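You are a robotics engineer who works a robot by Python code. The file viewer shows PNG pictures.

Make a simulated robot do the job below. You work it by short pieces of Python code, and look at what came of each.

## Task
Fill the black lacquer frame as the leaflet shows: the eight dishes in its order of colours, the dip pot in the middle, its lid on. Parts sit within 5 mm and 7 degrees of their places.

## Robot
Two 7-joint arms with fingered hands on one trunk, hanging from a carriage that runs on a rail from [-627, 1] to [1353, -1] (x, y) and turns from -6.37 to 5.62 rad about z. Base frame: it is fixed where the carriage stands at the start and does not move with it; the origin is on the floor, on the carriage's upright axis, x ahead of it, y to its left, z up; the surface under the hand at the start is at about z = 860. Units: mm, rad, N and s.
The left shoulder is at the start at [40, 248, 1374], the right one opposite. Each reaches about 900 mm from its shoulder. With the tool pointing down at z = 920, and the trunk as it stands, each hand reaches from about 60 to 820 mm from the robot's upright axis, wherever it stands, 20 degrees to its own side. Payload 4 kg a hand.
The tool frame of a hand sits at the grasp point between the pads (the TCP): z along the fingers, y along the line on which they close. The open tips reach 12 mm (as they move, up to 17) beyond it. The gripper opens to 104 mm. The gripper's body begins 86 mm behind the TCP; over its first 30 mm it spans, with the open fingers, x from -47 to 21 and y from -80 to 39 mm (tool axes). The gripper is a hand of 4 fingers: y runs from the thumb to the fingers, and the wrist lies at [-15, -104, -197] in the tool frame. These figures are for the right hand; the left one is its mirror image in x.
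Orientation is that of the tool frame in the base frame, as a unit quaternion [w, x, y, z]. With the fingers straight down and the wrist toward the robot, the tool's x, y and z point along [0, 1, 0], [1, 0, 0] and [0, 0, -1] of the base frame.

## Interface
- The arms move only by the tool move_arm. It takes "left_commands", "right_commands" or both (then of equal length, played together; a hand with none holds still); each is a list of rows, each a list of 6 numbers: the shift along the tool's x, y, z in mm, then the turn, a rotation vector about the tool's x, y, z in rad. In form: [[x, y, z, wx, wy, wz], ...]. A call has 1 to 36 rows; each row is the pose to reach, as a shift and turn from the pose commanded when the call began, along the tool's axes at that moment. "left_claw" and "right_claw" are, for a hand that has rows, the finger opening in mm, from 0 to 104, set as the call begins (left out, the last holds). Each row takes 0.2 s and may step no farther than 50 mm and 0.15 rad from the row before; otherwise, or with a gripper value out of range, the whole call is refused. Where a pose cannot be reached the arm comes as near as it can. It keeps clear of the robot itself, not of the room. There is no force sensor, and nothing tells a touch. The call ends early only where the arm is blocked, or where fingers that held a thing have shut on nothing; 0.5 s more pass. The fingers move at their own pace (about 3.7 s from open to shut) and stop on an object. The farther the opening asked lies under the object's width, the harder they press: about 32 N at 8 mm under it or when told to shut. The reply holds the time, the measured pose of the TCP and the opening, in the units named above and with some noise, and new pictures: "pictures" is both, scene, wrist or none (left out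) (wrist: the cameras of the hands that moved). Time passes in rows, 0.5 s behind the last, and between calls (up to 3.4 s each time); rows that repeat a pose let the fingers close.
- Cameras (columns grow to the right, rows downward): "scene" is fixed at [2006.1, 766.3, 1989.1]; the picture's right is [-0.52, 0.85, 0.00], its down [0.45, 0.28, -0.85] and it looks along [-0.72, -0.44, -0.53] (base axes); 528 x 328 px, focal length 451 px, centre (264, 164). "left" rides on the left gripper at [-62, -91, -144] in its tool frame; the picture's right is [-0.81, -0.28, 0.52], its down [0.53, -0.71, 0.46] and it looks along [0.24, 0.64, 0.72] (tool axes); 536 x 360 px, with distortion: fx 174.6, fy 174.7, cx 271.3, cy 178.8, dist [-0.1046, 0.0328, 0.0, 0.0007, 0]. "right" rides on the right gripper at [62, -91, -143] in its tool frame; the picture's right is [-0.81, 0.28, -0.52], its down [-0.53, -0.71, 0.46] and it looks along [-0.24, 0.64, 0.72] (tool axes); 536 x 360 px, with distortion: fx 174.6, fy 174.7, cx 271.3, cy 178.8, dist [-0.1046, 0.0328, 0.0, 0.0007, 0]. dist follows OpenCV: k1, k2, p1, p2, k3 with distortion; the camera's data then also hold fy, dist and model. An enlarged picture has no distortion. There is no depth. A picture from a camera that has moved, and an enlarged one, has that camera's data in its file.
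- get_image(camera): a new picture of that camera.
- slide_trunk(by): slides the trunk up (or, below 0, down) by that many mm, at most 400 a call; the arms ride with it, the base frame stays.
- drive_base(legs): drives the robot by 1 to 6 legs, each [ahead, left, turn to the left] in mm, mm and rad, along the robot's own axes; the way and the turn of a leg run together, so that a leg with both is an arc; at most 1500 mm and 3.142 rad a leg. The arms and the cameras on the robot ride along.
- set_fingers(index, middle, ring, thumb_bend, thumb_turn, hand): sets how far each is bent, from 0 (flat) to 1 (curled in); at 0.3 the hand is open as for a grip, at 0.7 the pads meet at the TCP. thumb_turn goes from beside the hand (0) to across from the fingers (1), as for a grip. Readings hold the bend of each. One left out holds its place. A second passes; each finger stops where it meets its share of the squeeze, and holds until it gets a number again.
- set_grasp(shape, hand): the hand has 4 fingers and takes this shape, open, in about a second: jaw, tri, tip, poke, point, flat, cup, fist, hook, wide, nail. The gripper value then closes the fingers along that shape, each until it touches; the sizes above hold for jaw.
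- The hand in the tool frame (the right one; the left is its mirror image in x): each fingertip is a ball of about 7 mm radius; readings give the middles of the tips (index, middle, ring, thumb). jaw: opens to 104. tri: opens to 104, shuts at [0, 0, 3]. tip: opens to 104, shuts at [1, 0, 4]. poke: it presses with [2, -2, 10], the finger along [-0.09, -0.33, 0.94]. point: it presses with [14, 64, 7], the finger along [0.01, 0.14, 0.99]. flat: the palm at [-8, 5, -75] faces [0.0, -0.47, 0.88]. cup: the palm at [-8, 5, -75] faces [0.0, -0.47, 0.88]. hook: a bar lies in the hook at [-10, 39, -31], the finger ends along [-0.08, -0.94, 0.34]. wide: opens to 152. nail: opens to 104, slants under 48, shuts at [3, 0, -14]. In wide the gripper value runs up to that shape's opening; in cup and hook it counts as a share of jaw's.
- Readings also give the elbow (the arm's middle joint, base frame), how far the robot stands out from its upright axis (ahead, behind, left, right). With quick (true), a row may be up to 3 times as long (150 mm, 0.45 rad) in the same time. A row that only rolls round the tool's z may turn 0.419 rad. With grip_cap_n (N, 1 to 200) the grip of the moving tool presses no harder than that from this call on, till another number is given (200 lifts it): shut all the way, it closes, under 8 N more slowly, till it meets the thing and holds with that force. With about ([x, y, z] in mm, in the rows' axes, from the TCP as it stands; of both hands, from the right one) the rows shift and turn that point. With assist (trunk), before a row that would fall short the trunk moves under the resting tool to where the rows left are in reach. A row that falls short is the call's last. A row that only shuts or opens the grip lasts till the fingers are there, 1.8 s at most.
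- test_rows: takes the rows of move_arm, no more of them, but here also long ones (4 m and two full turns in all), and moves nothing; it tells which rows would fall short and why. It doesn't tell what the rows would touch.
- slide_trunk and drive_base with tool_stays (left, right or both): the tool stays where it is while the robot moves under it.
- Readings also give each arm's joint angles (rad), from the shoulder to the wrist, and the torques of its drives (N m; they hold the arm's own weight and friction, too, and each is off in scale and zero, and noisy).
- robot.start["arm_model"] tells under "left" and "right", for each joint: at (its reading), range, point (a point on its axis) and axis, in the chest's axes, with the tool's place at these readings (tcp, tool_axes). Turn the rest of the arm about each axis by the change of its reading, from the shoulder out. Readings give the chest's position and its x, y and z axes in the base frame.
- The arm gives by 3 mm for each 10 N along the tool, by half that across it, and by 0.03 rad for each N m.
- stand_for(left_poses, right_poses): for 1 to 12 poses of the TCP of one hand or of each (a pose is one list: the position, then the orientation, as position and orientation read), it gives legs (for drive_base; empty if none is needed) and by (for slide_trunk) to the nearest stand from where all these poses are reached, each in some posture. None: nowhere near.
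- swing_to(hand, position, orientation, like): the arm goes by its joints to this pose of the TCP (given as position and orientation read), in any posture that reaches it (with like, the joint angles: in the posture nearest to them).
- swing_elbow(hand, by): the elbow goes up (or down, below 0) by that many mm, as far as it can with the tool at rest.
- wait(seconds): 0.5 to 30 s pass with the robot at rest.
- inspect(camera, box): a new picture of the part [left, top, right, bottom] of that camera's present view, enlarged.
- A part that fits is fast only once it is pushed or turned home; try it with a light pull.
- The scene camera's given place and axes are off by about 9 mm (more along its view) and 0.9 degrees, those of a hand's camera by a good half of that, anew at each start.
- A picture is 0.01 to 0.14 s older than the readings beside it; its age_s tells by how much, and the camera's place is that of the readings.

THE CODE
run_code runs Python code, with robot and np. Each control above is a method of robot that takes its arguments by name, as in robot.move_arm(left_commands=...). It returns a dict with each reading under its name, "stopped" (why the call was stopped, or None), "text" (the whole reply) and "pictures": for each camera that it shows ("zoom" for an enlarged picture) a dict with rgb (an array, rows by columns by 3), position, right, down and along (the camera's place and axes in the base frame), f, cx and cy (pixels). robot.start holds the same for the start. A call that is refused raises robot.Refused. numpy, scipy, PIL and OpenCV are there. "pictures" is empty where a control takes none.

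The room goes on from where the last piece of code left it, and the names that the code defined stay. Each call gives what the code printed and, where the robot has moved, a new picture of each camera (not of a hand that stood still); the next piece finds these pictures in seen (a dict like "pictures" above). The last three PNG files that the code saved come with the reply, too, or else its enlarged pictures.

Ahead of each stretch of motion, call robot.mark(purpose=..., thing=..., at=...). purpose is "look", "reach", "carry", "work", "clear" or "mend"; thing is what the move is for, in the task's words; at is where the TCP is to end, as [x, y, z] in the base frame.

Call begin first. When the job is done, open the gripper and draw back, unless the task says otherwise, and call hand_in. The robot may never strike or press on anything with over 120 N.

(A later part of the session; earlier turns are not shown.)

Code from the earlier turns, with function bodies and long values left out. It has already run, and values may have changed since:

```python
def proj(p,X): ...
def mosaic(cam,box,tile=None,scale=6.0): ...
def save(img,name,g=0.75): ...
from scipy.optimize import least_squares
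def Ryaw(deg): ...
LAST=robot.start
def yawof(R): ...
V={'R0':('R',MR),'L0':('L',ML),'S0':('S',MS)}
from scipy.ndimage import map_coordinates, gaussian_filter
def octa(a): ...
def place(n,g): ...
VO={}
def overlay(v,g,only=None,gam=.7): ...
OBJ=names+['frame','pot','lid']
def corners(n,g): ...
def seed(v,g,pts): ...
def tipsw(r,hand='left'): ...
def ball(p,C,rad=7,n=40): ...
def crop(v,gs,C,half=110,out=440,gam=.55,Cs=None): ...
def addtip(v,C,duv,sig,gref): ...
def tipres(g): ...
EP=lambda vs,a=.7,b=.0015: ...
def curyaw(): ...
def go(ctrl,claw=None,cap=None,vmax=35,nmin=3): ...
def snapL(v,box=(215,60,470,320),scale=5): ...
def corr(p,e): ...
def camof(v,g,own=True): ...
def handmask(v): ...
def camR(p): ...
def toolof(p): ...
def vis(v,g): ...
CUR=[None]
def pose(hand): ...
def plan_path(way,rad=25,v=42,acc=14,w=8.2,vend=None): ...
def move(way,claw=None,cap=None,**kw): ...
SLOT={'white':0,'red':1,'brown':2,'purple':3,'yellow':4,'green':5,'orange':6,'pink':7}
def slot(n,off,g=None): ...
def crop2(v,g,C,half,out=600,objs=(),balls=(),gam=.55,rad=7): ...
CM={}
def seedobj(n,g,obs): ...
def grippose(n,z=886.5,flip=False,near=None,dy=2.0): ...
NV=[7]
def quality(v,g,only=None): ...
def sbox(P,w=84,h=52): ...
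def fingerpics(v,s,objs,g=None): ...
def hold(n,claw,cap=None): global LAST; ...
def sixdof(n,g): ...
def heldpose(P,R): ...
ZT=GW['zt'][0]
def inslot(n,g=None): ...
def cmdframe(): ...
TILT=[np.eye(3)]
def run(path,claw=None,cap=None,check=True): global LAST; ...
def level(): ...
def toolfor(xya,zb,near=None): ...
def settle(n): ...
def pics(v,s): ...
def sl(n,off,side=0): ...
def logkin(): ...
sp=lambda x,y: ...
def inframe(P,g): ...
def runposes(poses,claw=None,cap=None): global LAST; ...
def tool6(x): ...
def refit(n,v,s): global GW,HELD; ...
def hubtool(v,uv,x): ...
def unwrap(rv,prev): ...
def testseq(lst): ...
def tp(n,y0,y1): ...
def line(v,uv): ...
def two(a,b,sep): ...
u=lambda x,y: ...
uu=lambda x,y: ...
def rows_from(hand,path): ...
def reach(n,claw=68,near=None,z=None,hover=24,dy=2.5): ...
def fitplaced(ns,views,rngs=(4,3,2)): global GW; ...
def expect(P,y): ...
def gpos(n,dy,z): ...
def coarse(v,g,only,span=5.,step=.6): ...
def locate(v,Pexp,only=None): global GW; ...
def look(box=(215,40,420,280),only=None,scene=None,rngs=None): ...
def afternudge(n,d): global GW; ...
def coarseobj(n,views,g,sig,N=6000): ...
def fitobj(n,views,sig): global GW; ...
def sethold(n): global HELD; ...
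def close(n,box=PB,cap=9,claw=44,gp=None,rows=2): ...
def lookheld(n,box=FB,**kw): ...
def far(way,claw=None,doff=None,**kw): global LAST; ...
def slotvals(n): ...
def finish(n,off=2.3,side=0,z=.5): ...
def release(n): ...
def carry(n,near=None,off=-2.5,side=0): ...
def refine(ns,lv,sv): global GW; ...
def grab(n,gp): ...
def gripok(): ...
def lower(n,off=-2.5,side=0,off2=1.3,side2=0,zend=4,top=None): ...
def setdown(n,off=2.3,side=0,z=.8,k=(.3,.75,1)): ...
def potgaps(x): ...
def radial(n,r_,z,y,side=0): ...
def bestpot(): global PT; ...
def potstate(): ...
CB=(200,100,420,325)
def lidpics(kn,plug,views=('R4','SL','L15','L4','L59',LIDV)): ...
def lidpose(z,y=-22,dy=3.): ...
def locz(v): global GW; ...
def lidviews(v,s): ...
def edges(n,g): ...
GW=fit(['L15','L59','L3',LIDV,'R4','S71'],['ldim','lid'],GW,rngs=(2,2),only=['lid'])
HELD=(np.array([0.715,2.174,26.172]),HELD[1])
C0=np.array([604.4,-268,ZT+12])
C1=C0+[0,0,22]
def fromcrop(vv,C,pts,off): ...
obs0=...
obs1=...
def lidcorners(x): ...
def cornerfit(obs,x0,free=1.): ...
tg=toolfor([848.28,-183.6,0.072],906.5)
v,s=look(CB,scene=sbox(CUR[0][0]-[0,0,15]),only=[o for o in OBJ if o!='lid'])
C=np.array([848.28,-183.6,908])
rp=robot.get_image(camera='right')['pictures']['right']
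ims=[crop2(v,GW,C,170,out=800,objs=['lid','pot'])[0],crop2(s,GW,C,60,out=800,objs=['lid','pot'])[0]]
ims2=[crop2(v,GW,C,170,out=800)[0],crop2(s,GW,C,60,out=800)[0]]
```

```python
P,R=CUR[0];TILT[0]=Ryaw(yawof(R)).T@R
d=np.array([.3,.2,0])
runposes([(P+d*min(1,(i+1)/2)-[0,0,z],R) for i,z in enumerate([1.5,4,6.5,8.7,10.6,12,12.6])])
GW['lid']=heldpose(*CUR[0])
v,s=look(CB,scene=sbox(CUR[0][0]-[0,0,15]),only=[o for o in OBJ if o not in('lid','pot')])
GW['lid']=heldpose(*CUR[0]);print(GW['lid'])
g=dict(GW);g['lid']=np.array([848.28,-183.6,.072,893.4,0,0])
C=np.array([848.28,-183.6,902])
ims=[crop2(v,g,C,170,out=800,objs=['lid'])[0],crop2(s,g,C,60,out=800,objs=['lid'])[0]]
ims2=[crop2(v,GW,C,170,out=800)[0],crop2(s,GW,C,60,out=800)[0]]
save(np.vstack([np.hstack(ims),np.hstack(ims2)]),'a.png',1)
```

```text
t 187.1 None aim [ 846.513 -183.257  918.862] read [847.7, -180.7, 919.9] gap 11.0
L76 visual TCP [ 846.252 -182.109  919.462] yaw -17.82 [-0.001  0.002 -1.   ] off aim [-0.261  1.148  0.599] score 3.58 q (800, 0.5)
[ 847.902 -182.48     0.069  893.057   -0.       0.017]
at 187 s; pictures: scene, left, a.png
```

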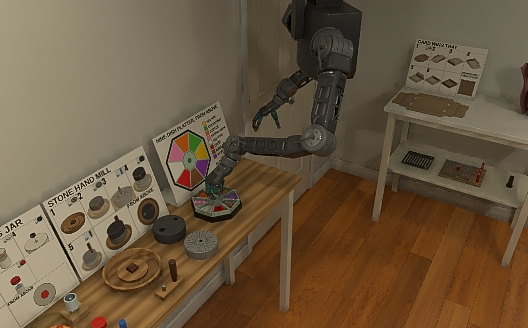

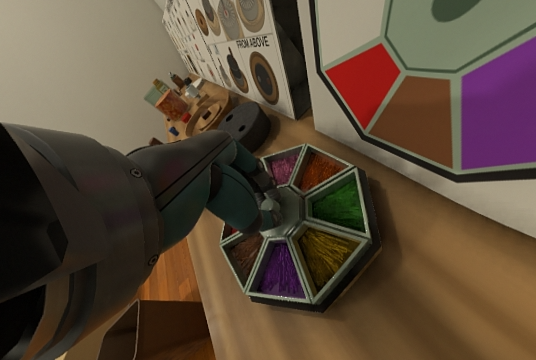

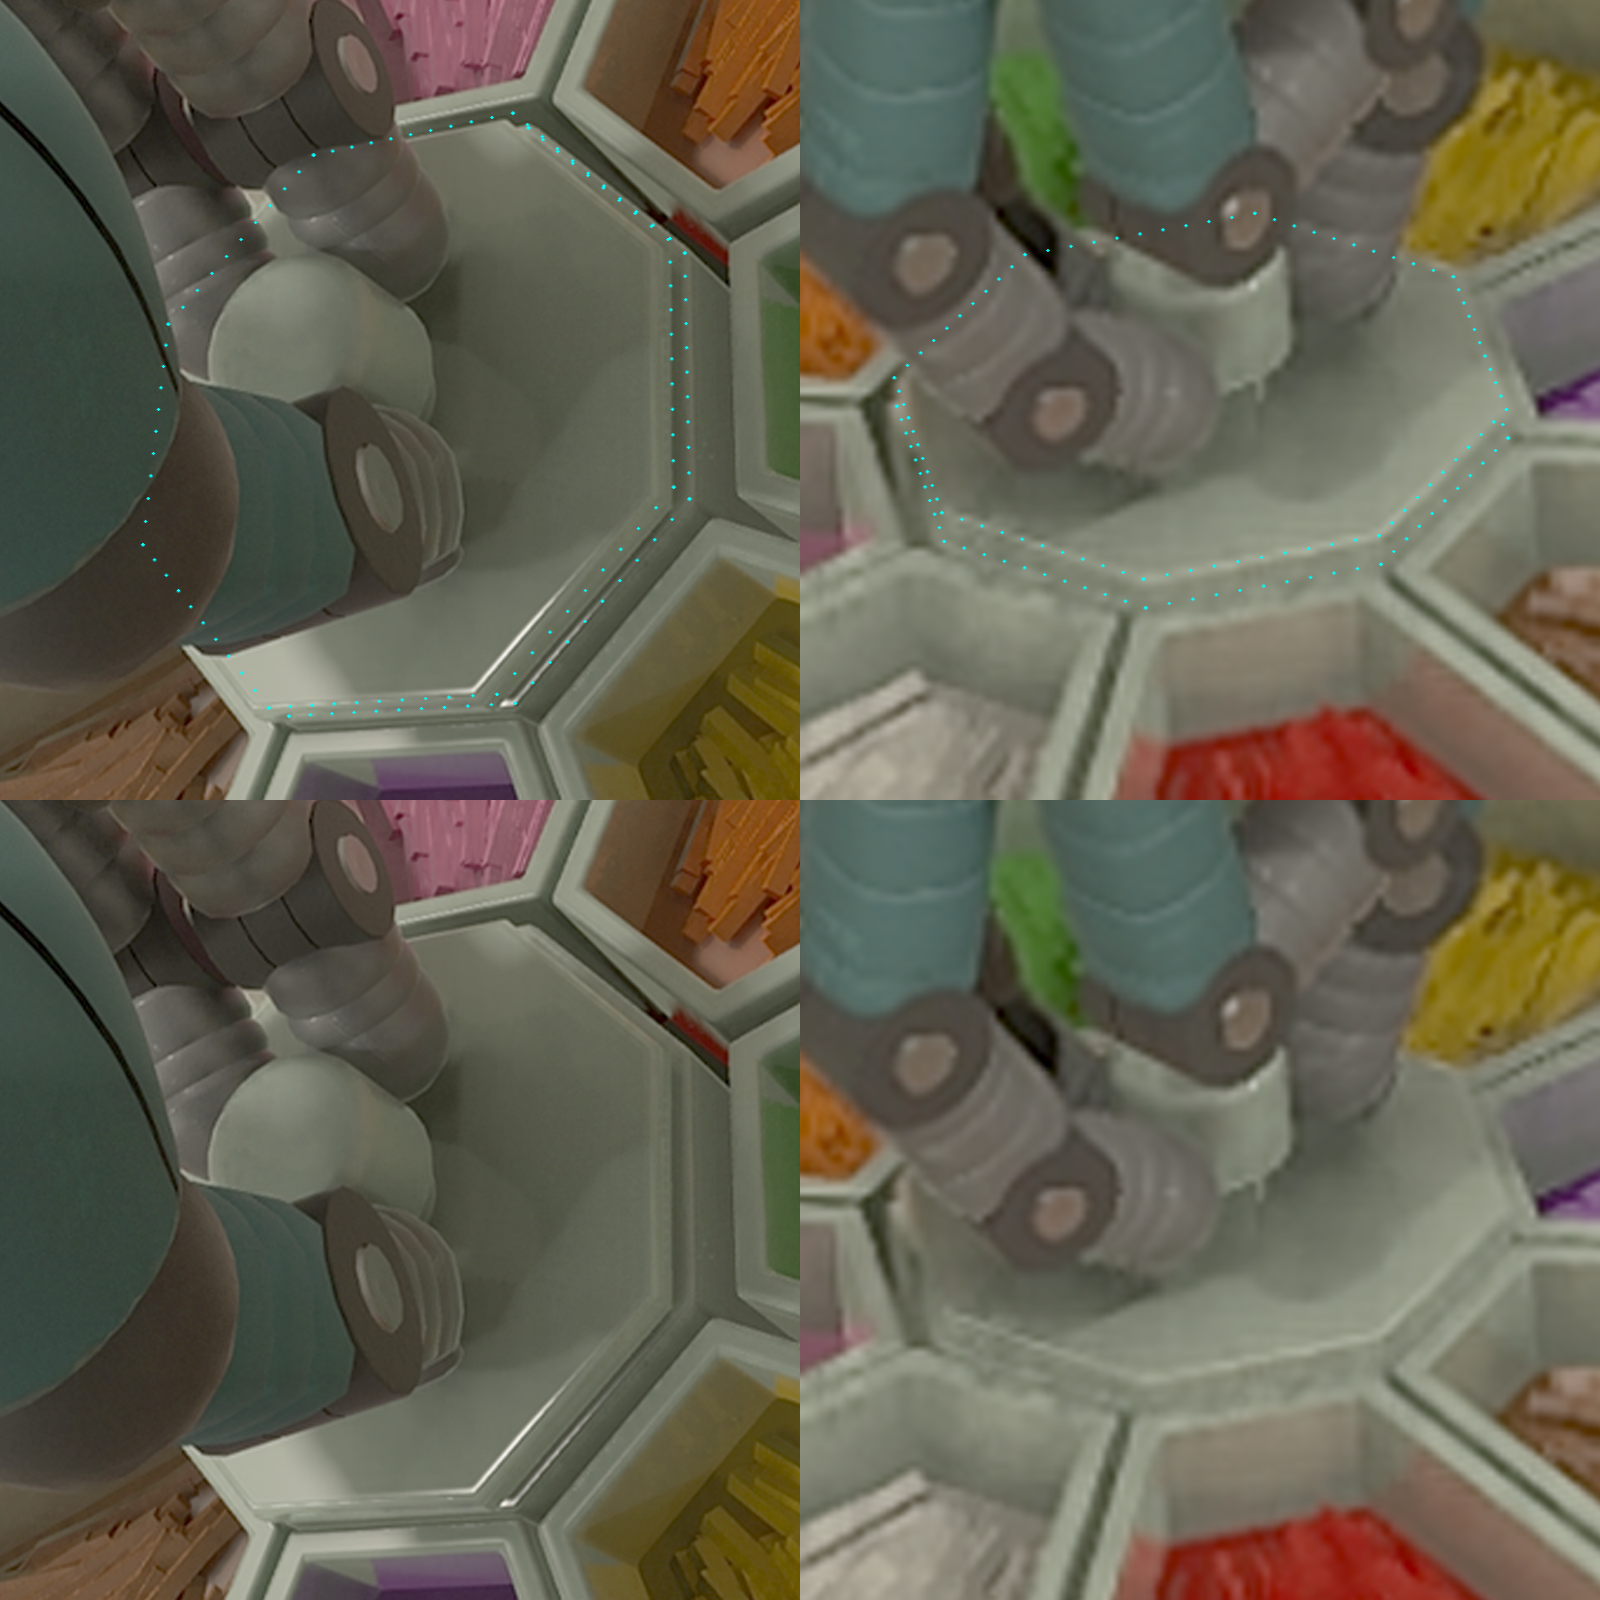

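```python
P,R=CUR[0]
robot.mark(purpose='work',thing="dip pot's lid",at=[float(x) for x in np.round(P+[0.1,-1.5,-1],1)])
runposes([(P+np.array(d),R) for d in ([.05,-.9,0],[.1,-1.5,-.3],[.1,-1.5,-1.2],[.1,-1.5,-2.0])])
v,s=look(CB,scene=sbox(CUR[0][0]-[0,0,15]),only=[o for o in OBJ if o not in('lid','pot')])
GW['lid']=heldpose(*CUR[0]);print(GW['lid'])
g=dict(GW);g['lid']=np.array([848.28,-183.6,.072,893.4,0,0])
ims=[crop2(v,g,C,170,out=800,objs=['lid'])[0],crop2(s,g,C,60,out=800,objs=['lid'])[0]]
ims2=[crop2(v,GW,C,170,out=800)[0],crop2(s,GW,C,60,out=800)[0]]
save(np.vstack([np.hstack(ims),np.hstack(ims2)]),'a.png',1)
```

```text
t 188.3 None aim [ 846.352 -183.609  917.462] read [847.8, -182.7, 918.9] gap 11.4
L77 visual TCP [ 846.475 -184.778  918.726] yaw -17.83 [-0.     0.001 -1.   ] off aim [ 0.124 -1.17   1.264] score 3.38 q (773, 0.5)
[ 848.149 -185.17     0.069  892.323   -0.001    0.016]
at 188 s; pictures: scene, a.png
```

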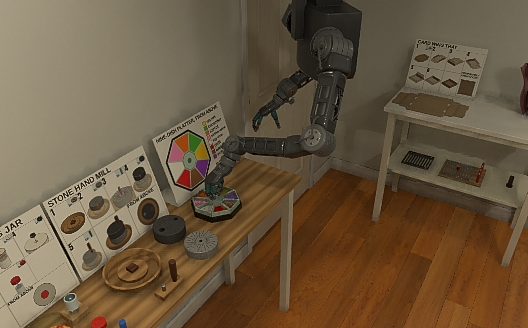

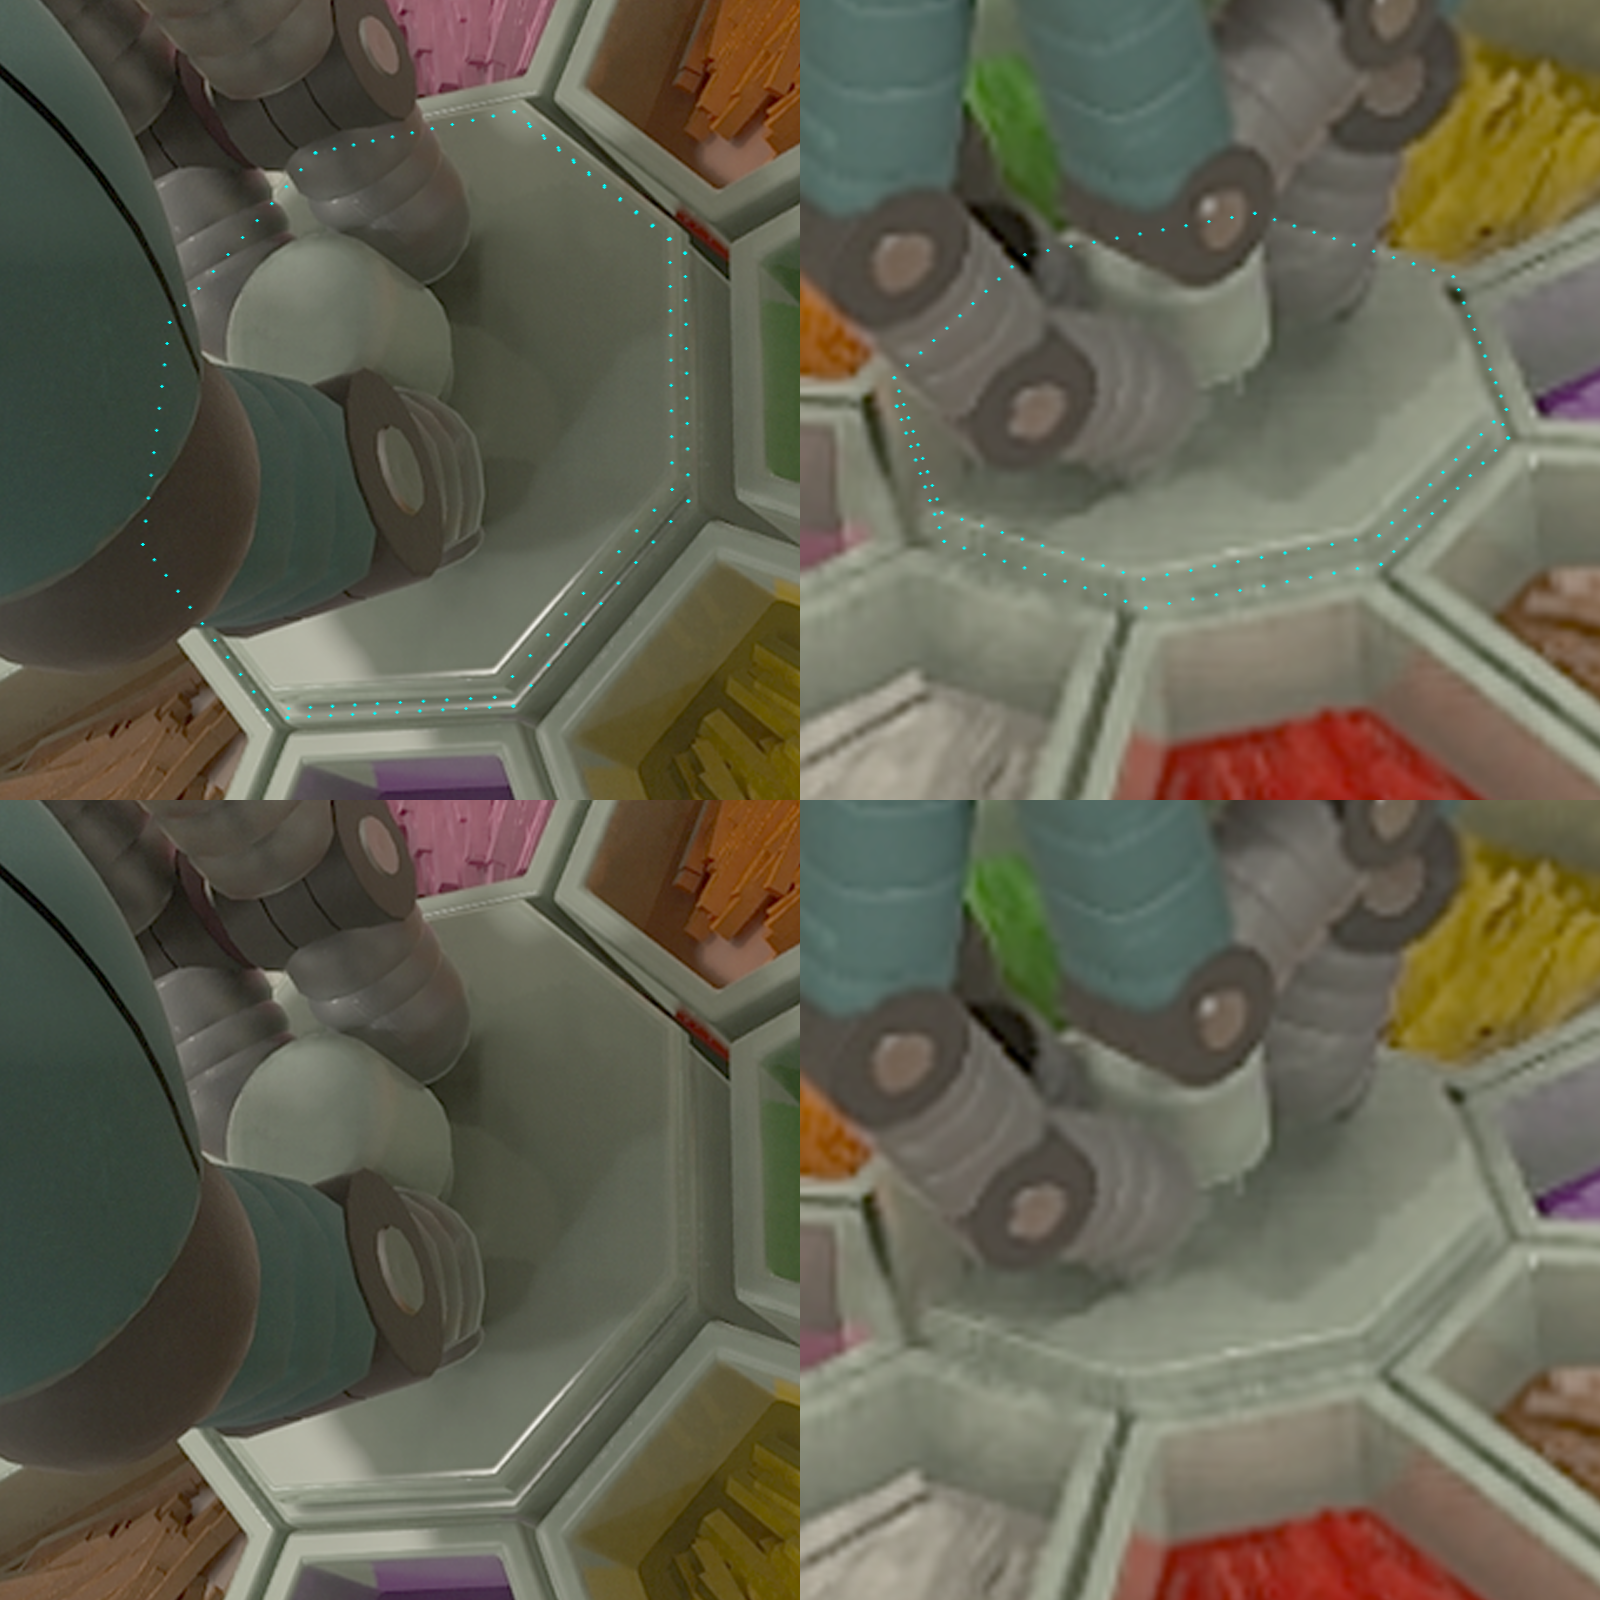

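```python
P,R=CUR[0]
robot.mark(purpose='clear',thing="dip pot's lid",at=[825,-130,985])
hold(1,34)
print(LAST['left_fingertips'])
v,s=look(CB,scene=sbox(CUR[0][0]-[0,0,15]),only=[o for o in OBJ if o not in('lid','pot')])
tips=np.array(LAST['left_fingertips']);print(np.linalg.norm(tips[[0,1,3],:2]-[0.1,1.5],axis=1))
if np.linalg.norm(tips[[0,1,3],:2]-[0.1,1.5],axis=1).min()>20:
    P=CUR[0][0]
    far([[P[0],P[1],958,curyaw()],[825,-130,985,curyaw()]],rad=15,v=20,acc=6)
    GW['lid']=np.array([848.3,-185.1,.072,893.4,0,0])
    v,s=look((230,60,450,285),scene=[185,175,269,227],only=[o for o in OBJ if o not in('lid','pot')])
pics(v,s)
```

```text
t 189.7 None gap 35.6 [[-7.9, 23.9, 3.5], [8.8, 24.6, 3.9], [24.7, -7.7, -56.2], [0.0, -27.1, 3.1]] [0.57, 0.57, 0.95, 0.56, 1.0]
[[-7.9, 23.9, 3.5], [8.8, 24.6, 3.9], [24.7, -7.7, -56.2], [0.0, -27.1, 3.1]]
L78 visual TCP [ 845.86  -184.769  917.762] yaw -17.83 [-0.002  0.001 -1.   ] off aim [-0.616  0.01  -0.964] score 3.37 q (756, 0.5)
[23.786 24.684 28.6  ]
t 192.0 10 rows, aim [ 825.  -130.   985.   -17.8] read [826.9, -126.4, 984.3] -17.7 gap 35.4 q [ 0.26  0.89 -0.93  1.99  0.07 -1.33  1.52] [750.1, 263.1, 1261.5] [[-8.8, 23.8, 5.0], [8.8, 24.6, 3.9], [24.8, -7.3, -54.8], [0.0, -27.1, 3.1]]
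L79 visual TCP [ 824.645 -128.192  984.487] yaw -17.80 [ 0. -0. -1.] off aim [-0.355  1.808 -0.513] score 3.73 q (992, 0.25)
at 192 s; pictures: scene, left, a.png
```

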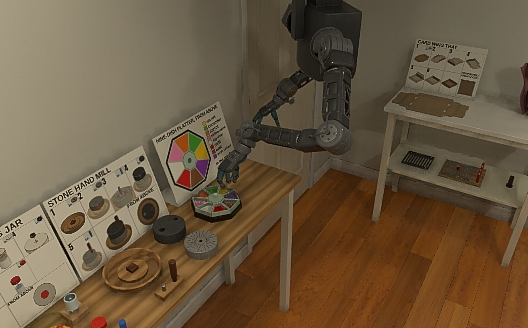

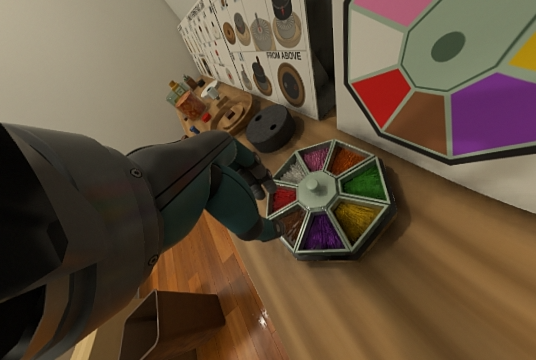

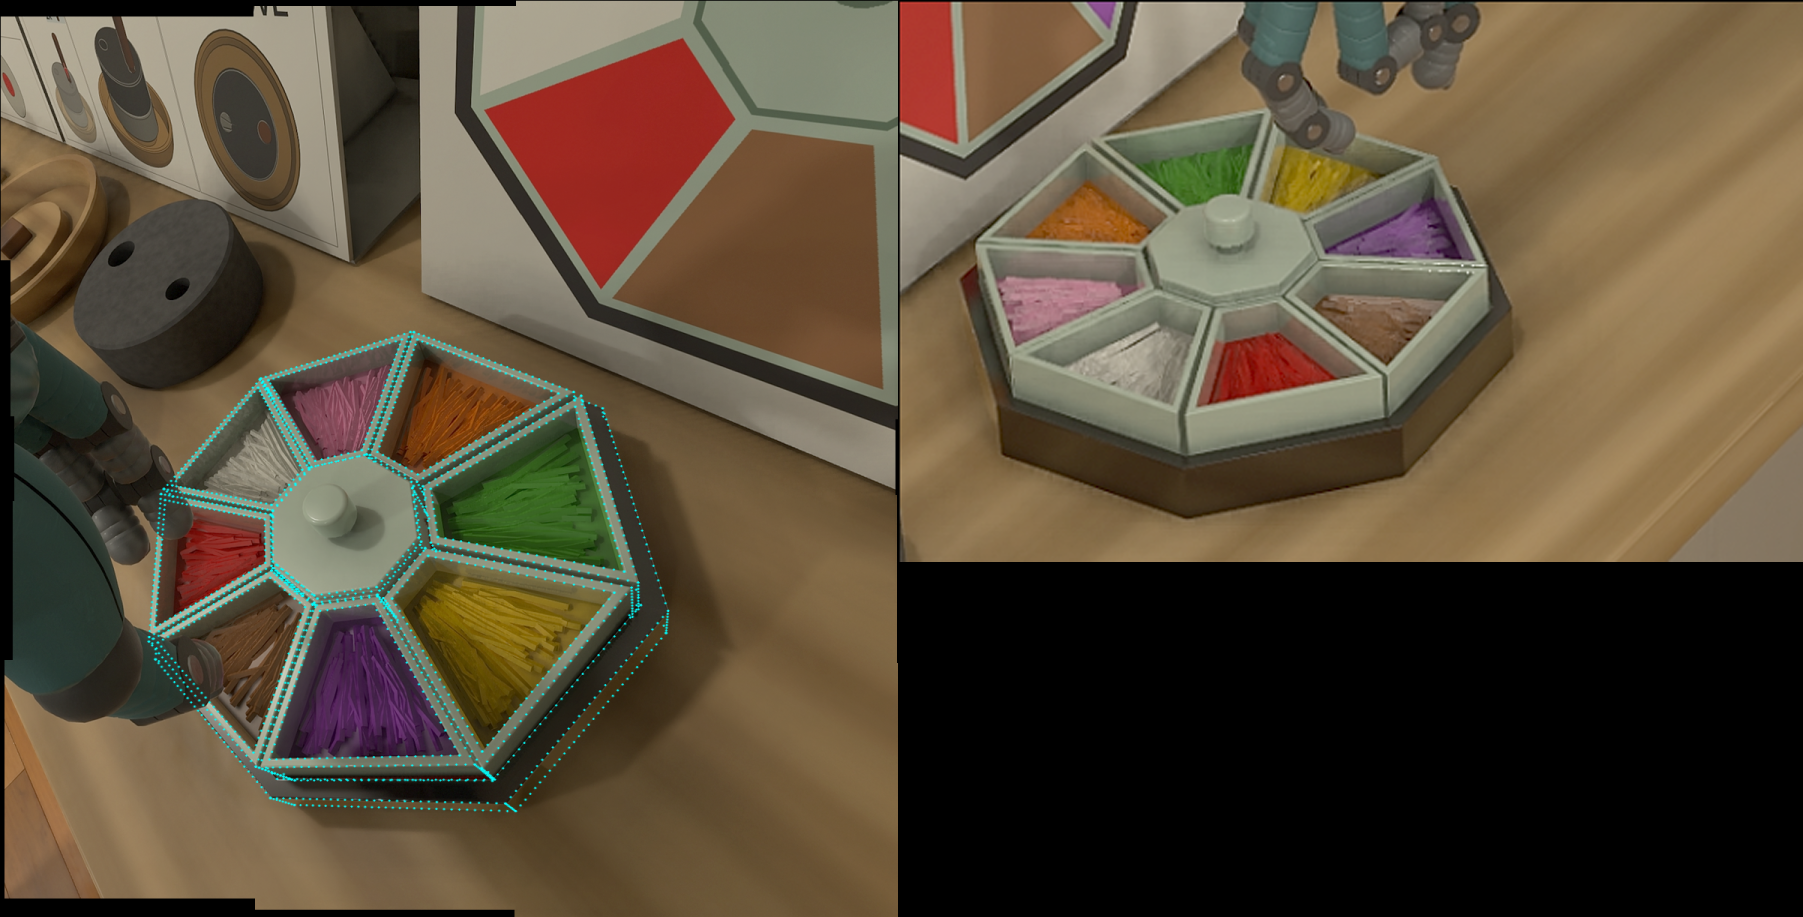

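```python
refine(list(SLOT),[v],[s])
fitobj('lid',[v,s],[1,1,.03,.4,.01,.01])
print('frame',GW['frame'],'lid-frame',GW['lid'][:2]-GW['frame'][:2],'lid-pot',GW['lid'][:2]-GW['pot'][:2],np.degrees(GW['lid'][2]-GW['frame'][2]))
m=mosaic('scene',[145,95,255,228]);save((255*(m['rgb']/255.)**.7).astype(np.uint8),'b.png',1.5)
C=np.array([848.28,-184.6,902])
save(np.hstack([crop2(v,GW,C,140,out=800)[0],crop2(s,GW,C,65,out=800)[0]]),'a.png',1)
```

```text
white: out 2.95 side -0.79 turn -0.49 deg, over floor -0.06, tilt [-0. -0.]
red: out 2.75 side -0.73 turn 0.63 deg, over floor 0.00, tilt [-0.001 -0.   ]
brown: out 2.40 side -0.74 turn 0.65 deg, over floor -0.01, tilt [-0.001 -0.   ]
purple: out 1.22 side -0.73 turn 0.62 deg, over floor -0.01, tilt [-0. -0.]
yellow: out 1.86 side -0.51 turn 0.78 deg, over floor 0.04, tilt [-0.  0.]
green: out 2.90 side 0.21 turn 0.21 deg, over floor -0.02, tilt [-0.  0.]
orange: out 2.57 side 1.24 turn 0.11 deg, over floor -0.01, tilt [-0.001  0.   ]
pink: out 3.35 side 0.72 turn 0.03 deg, over floor -0.07, tilt [-0. -0.]
[(980, 0.25), (1002, 0.25)]
lid [ 848.621 -185.055    0.072  893.959   -0.008    0.007] change [ 0.321  0.045  0.     0.559 -0.008  0.007] [(48, 0.75), (55, 0.25)]
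frame [ 847.601 -184.834    0.071] lid-frame [ 1.02 -0.22] lid-pot [ 0.342 -1.451] 0.06592396690434603
at 192 s; pictures: b.png, a.png
```

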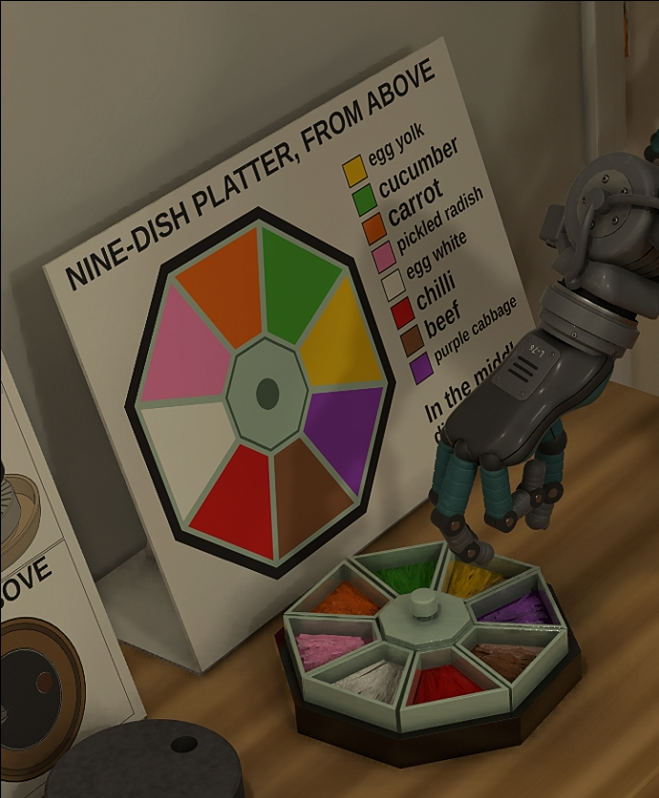

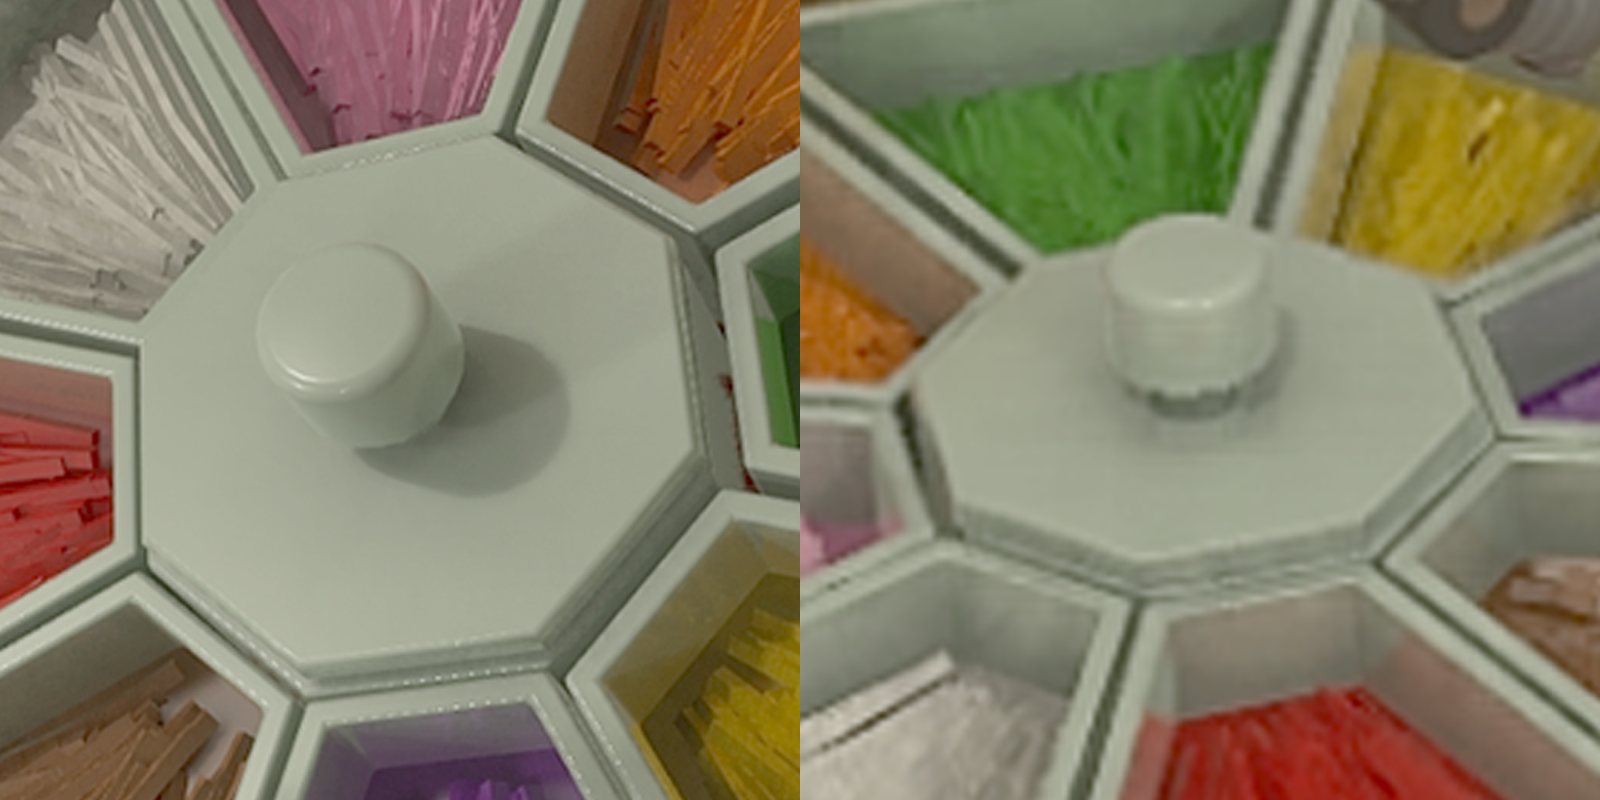

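```python
robot.mark(purpose='clear',thing='filled black lacquer frame',at=[745,-45,1030])
far([[745,-45,1030,-20]],claw=80,v=22,acc=6)
a=robot.start['pictures']['scene']['rgb'];b=robot.get_image(camera='scene')['pictures']['scene']['rgb']
d=np.clip(np.abs(gaussian_filter(a.astype(float)-b.astype(float)*a.mean()/b.mean(),(.7,.7,0)))*5,0,255).astype(np.uint8)
save(np.hstack([x[80:,:330] for x in (a,b,d)]),'b.png',1.9)
NV[0]+=1;s='S%d'%NV[0];V[s]=('S',mosaic('scene',[185,175,269,227]));VO[s]=list(OBJ)
print(quality(s,GW,list(OBJ)))
m=mosaic('scene',[165,150,305,250]);save((255*(m['rgb']/255.)**.7).astype(np.uint8),'a.png',1.6)
```

```text
t 194.5 11 rows, aim [ 745.  -45. 1030.  -20.] read [746.5, -46.5, 1031.1] -19.7 gap 77.7 q [ 0.06  1.15 -0.94  2.38 -0.02 -1.42  1.68] [746.4, 330.6, 1319.1] [[-8.4, 47.1, 3.3], [8.6, 47.0, 3.9], [24.8, -7.3, -54.8], [0.7, -47.9, 2.8]]
(1076, 0.25)
at 195 s; pictures: scene, left, b.png, a.png
```

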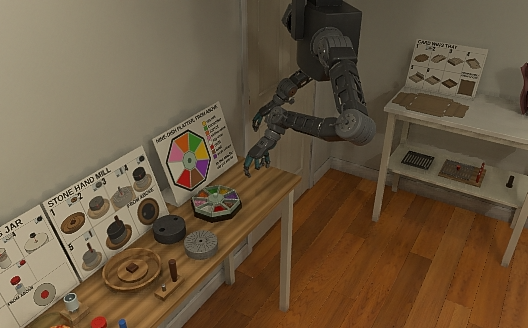

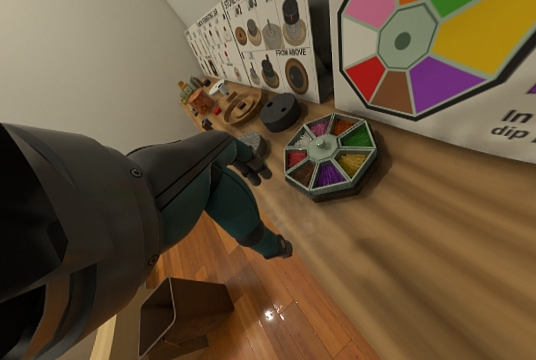

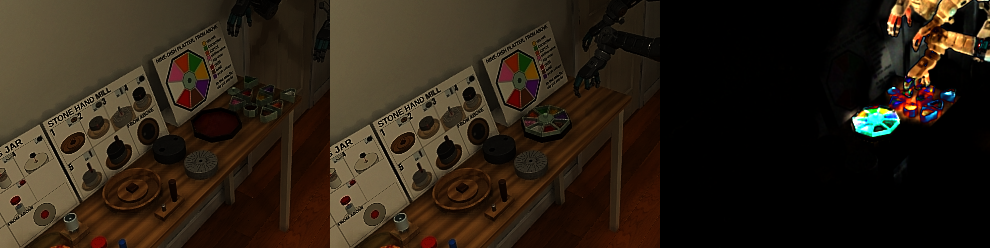

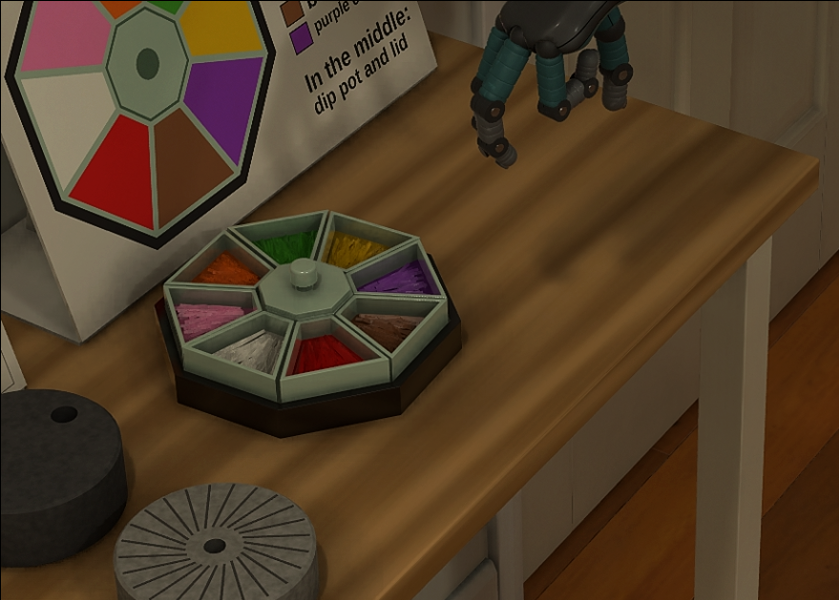

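Request:
hand_in()

```text
Handed in.
```

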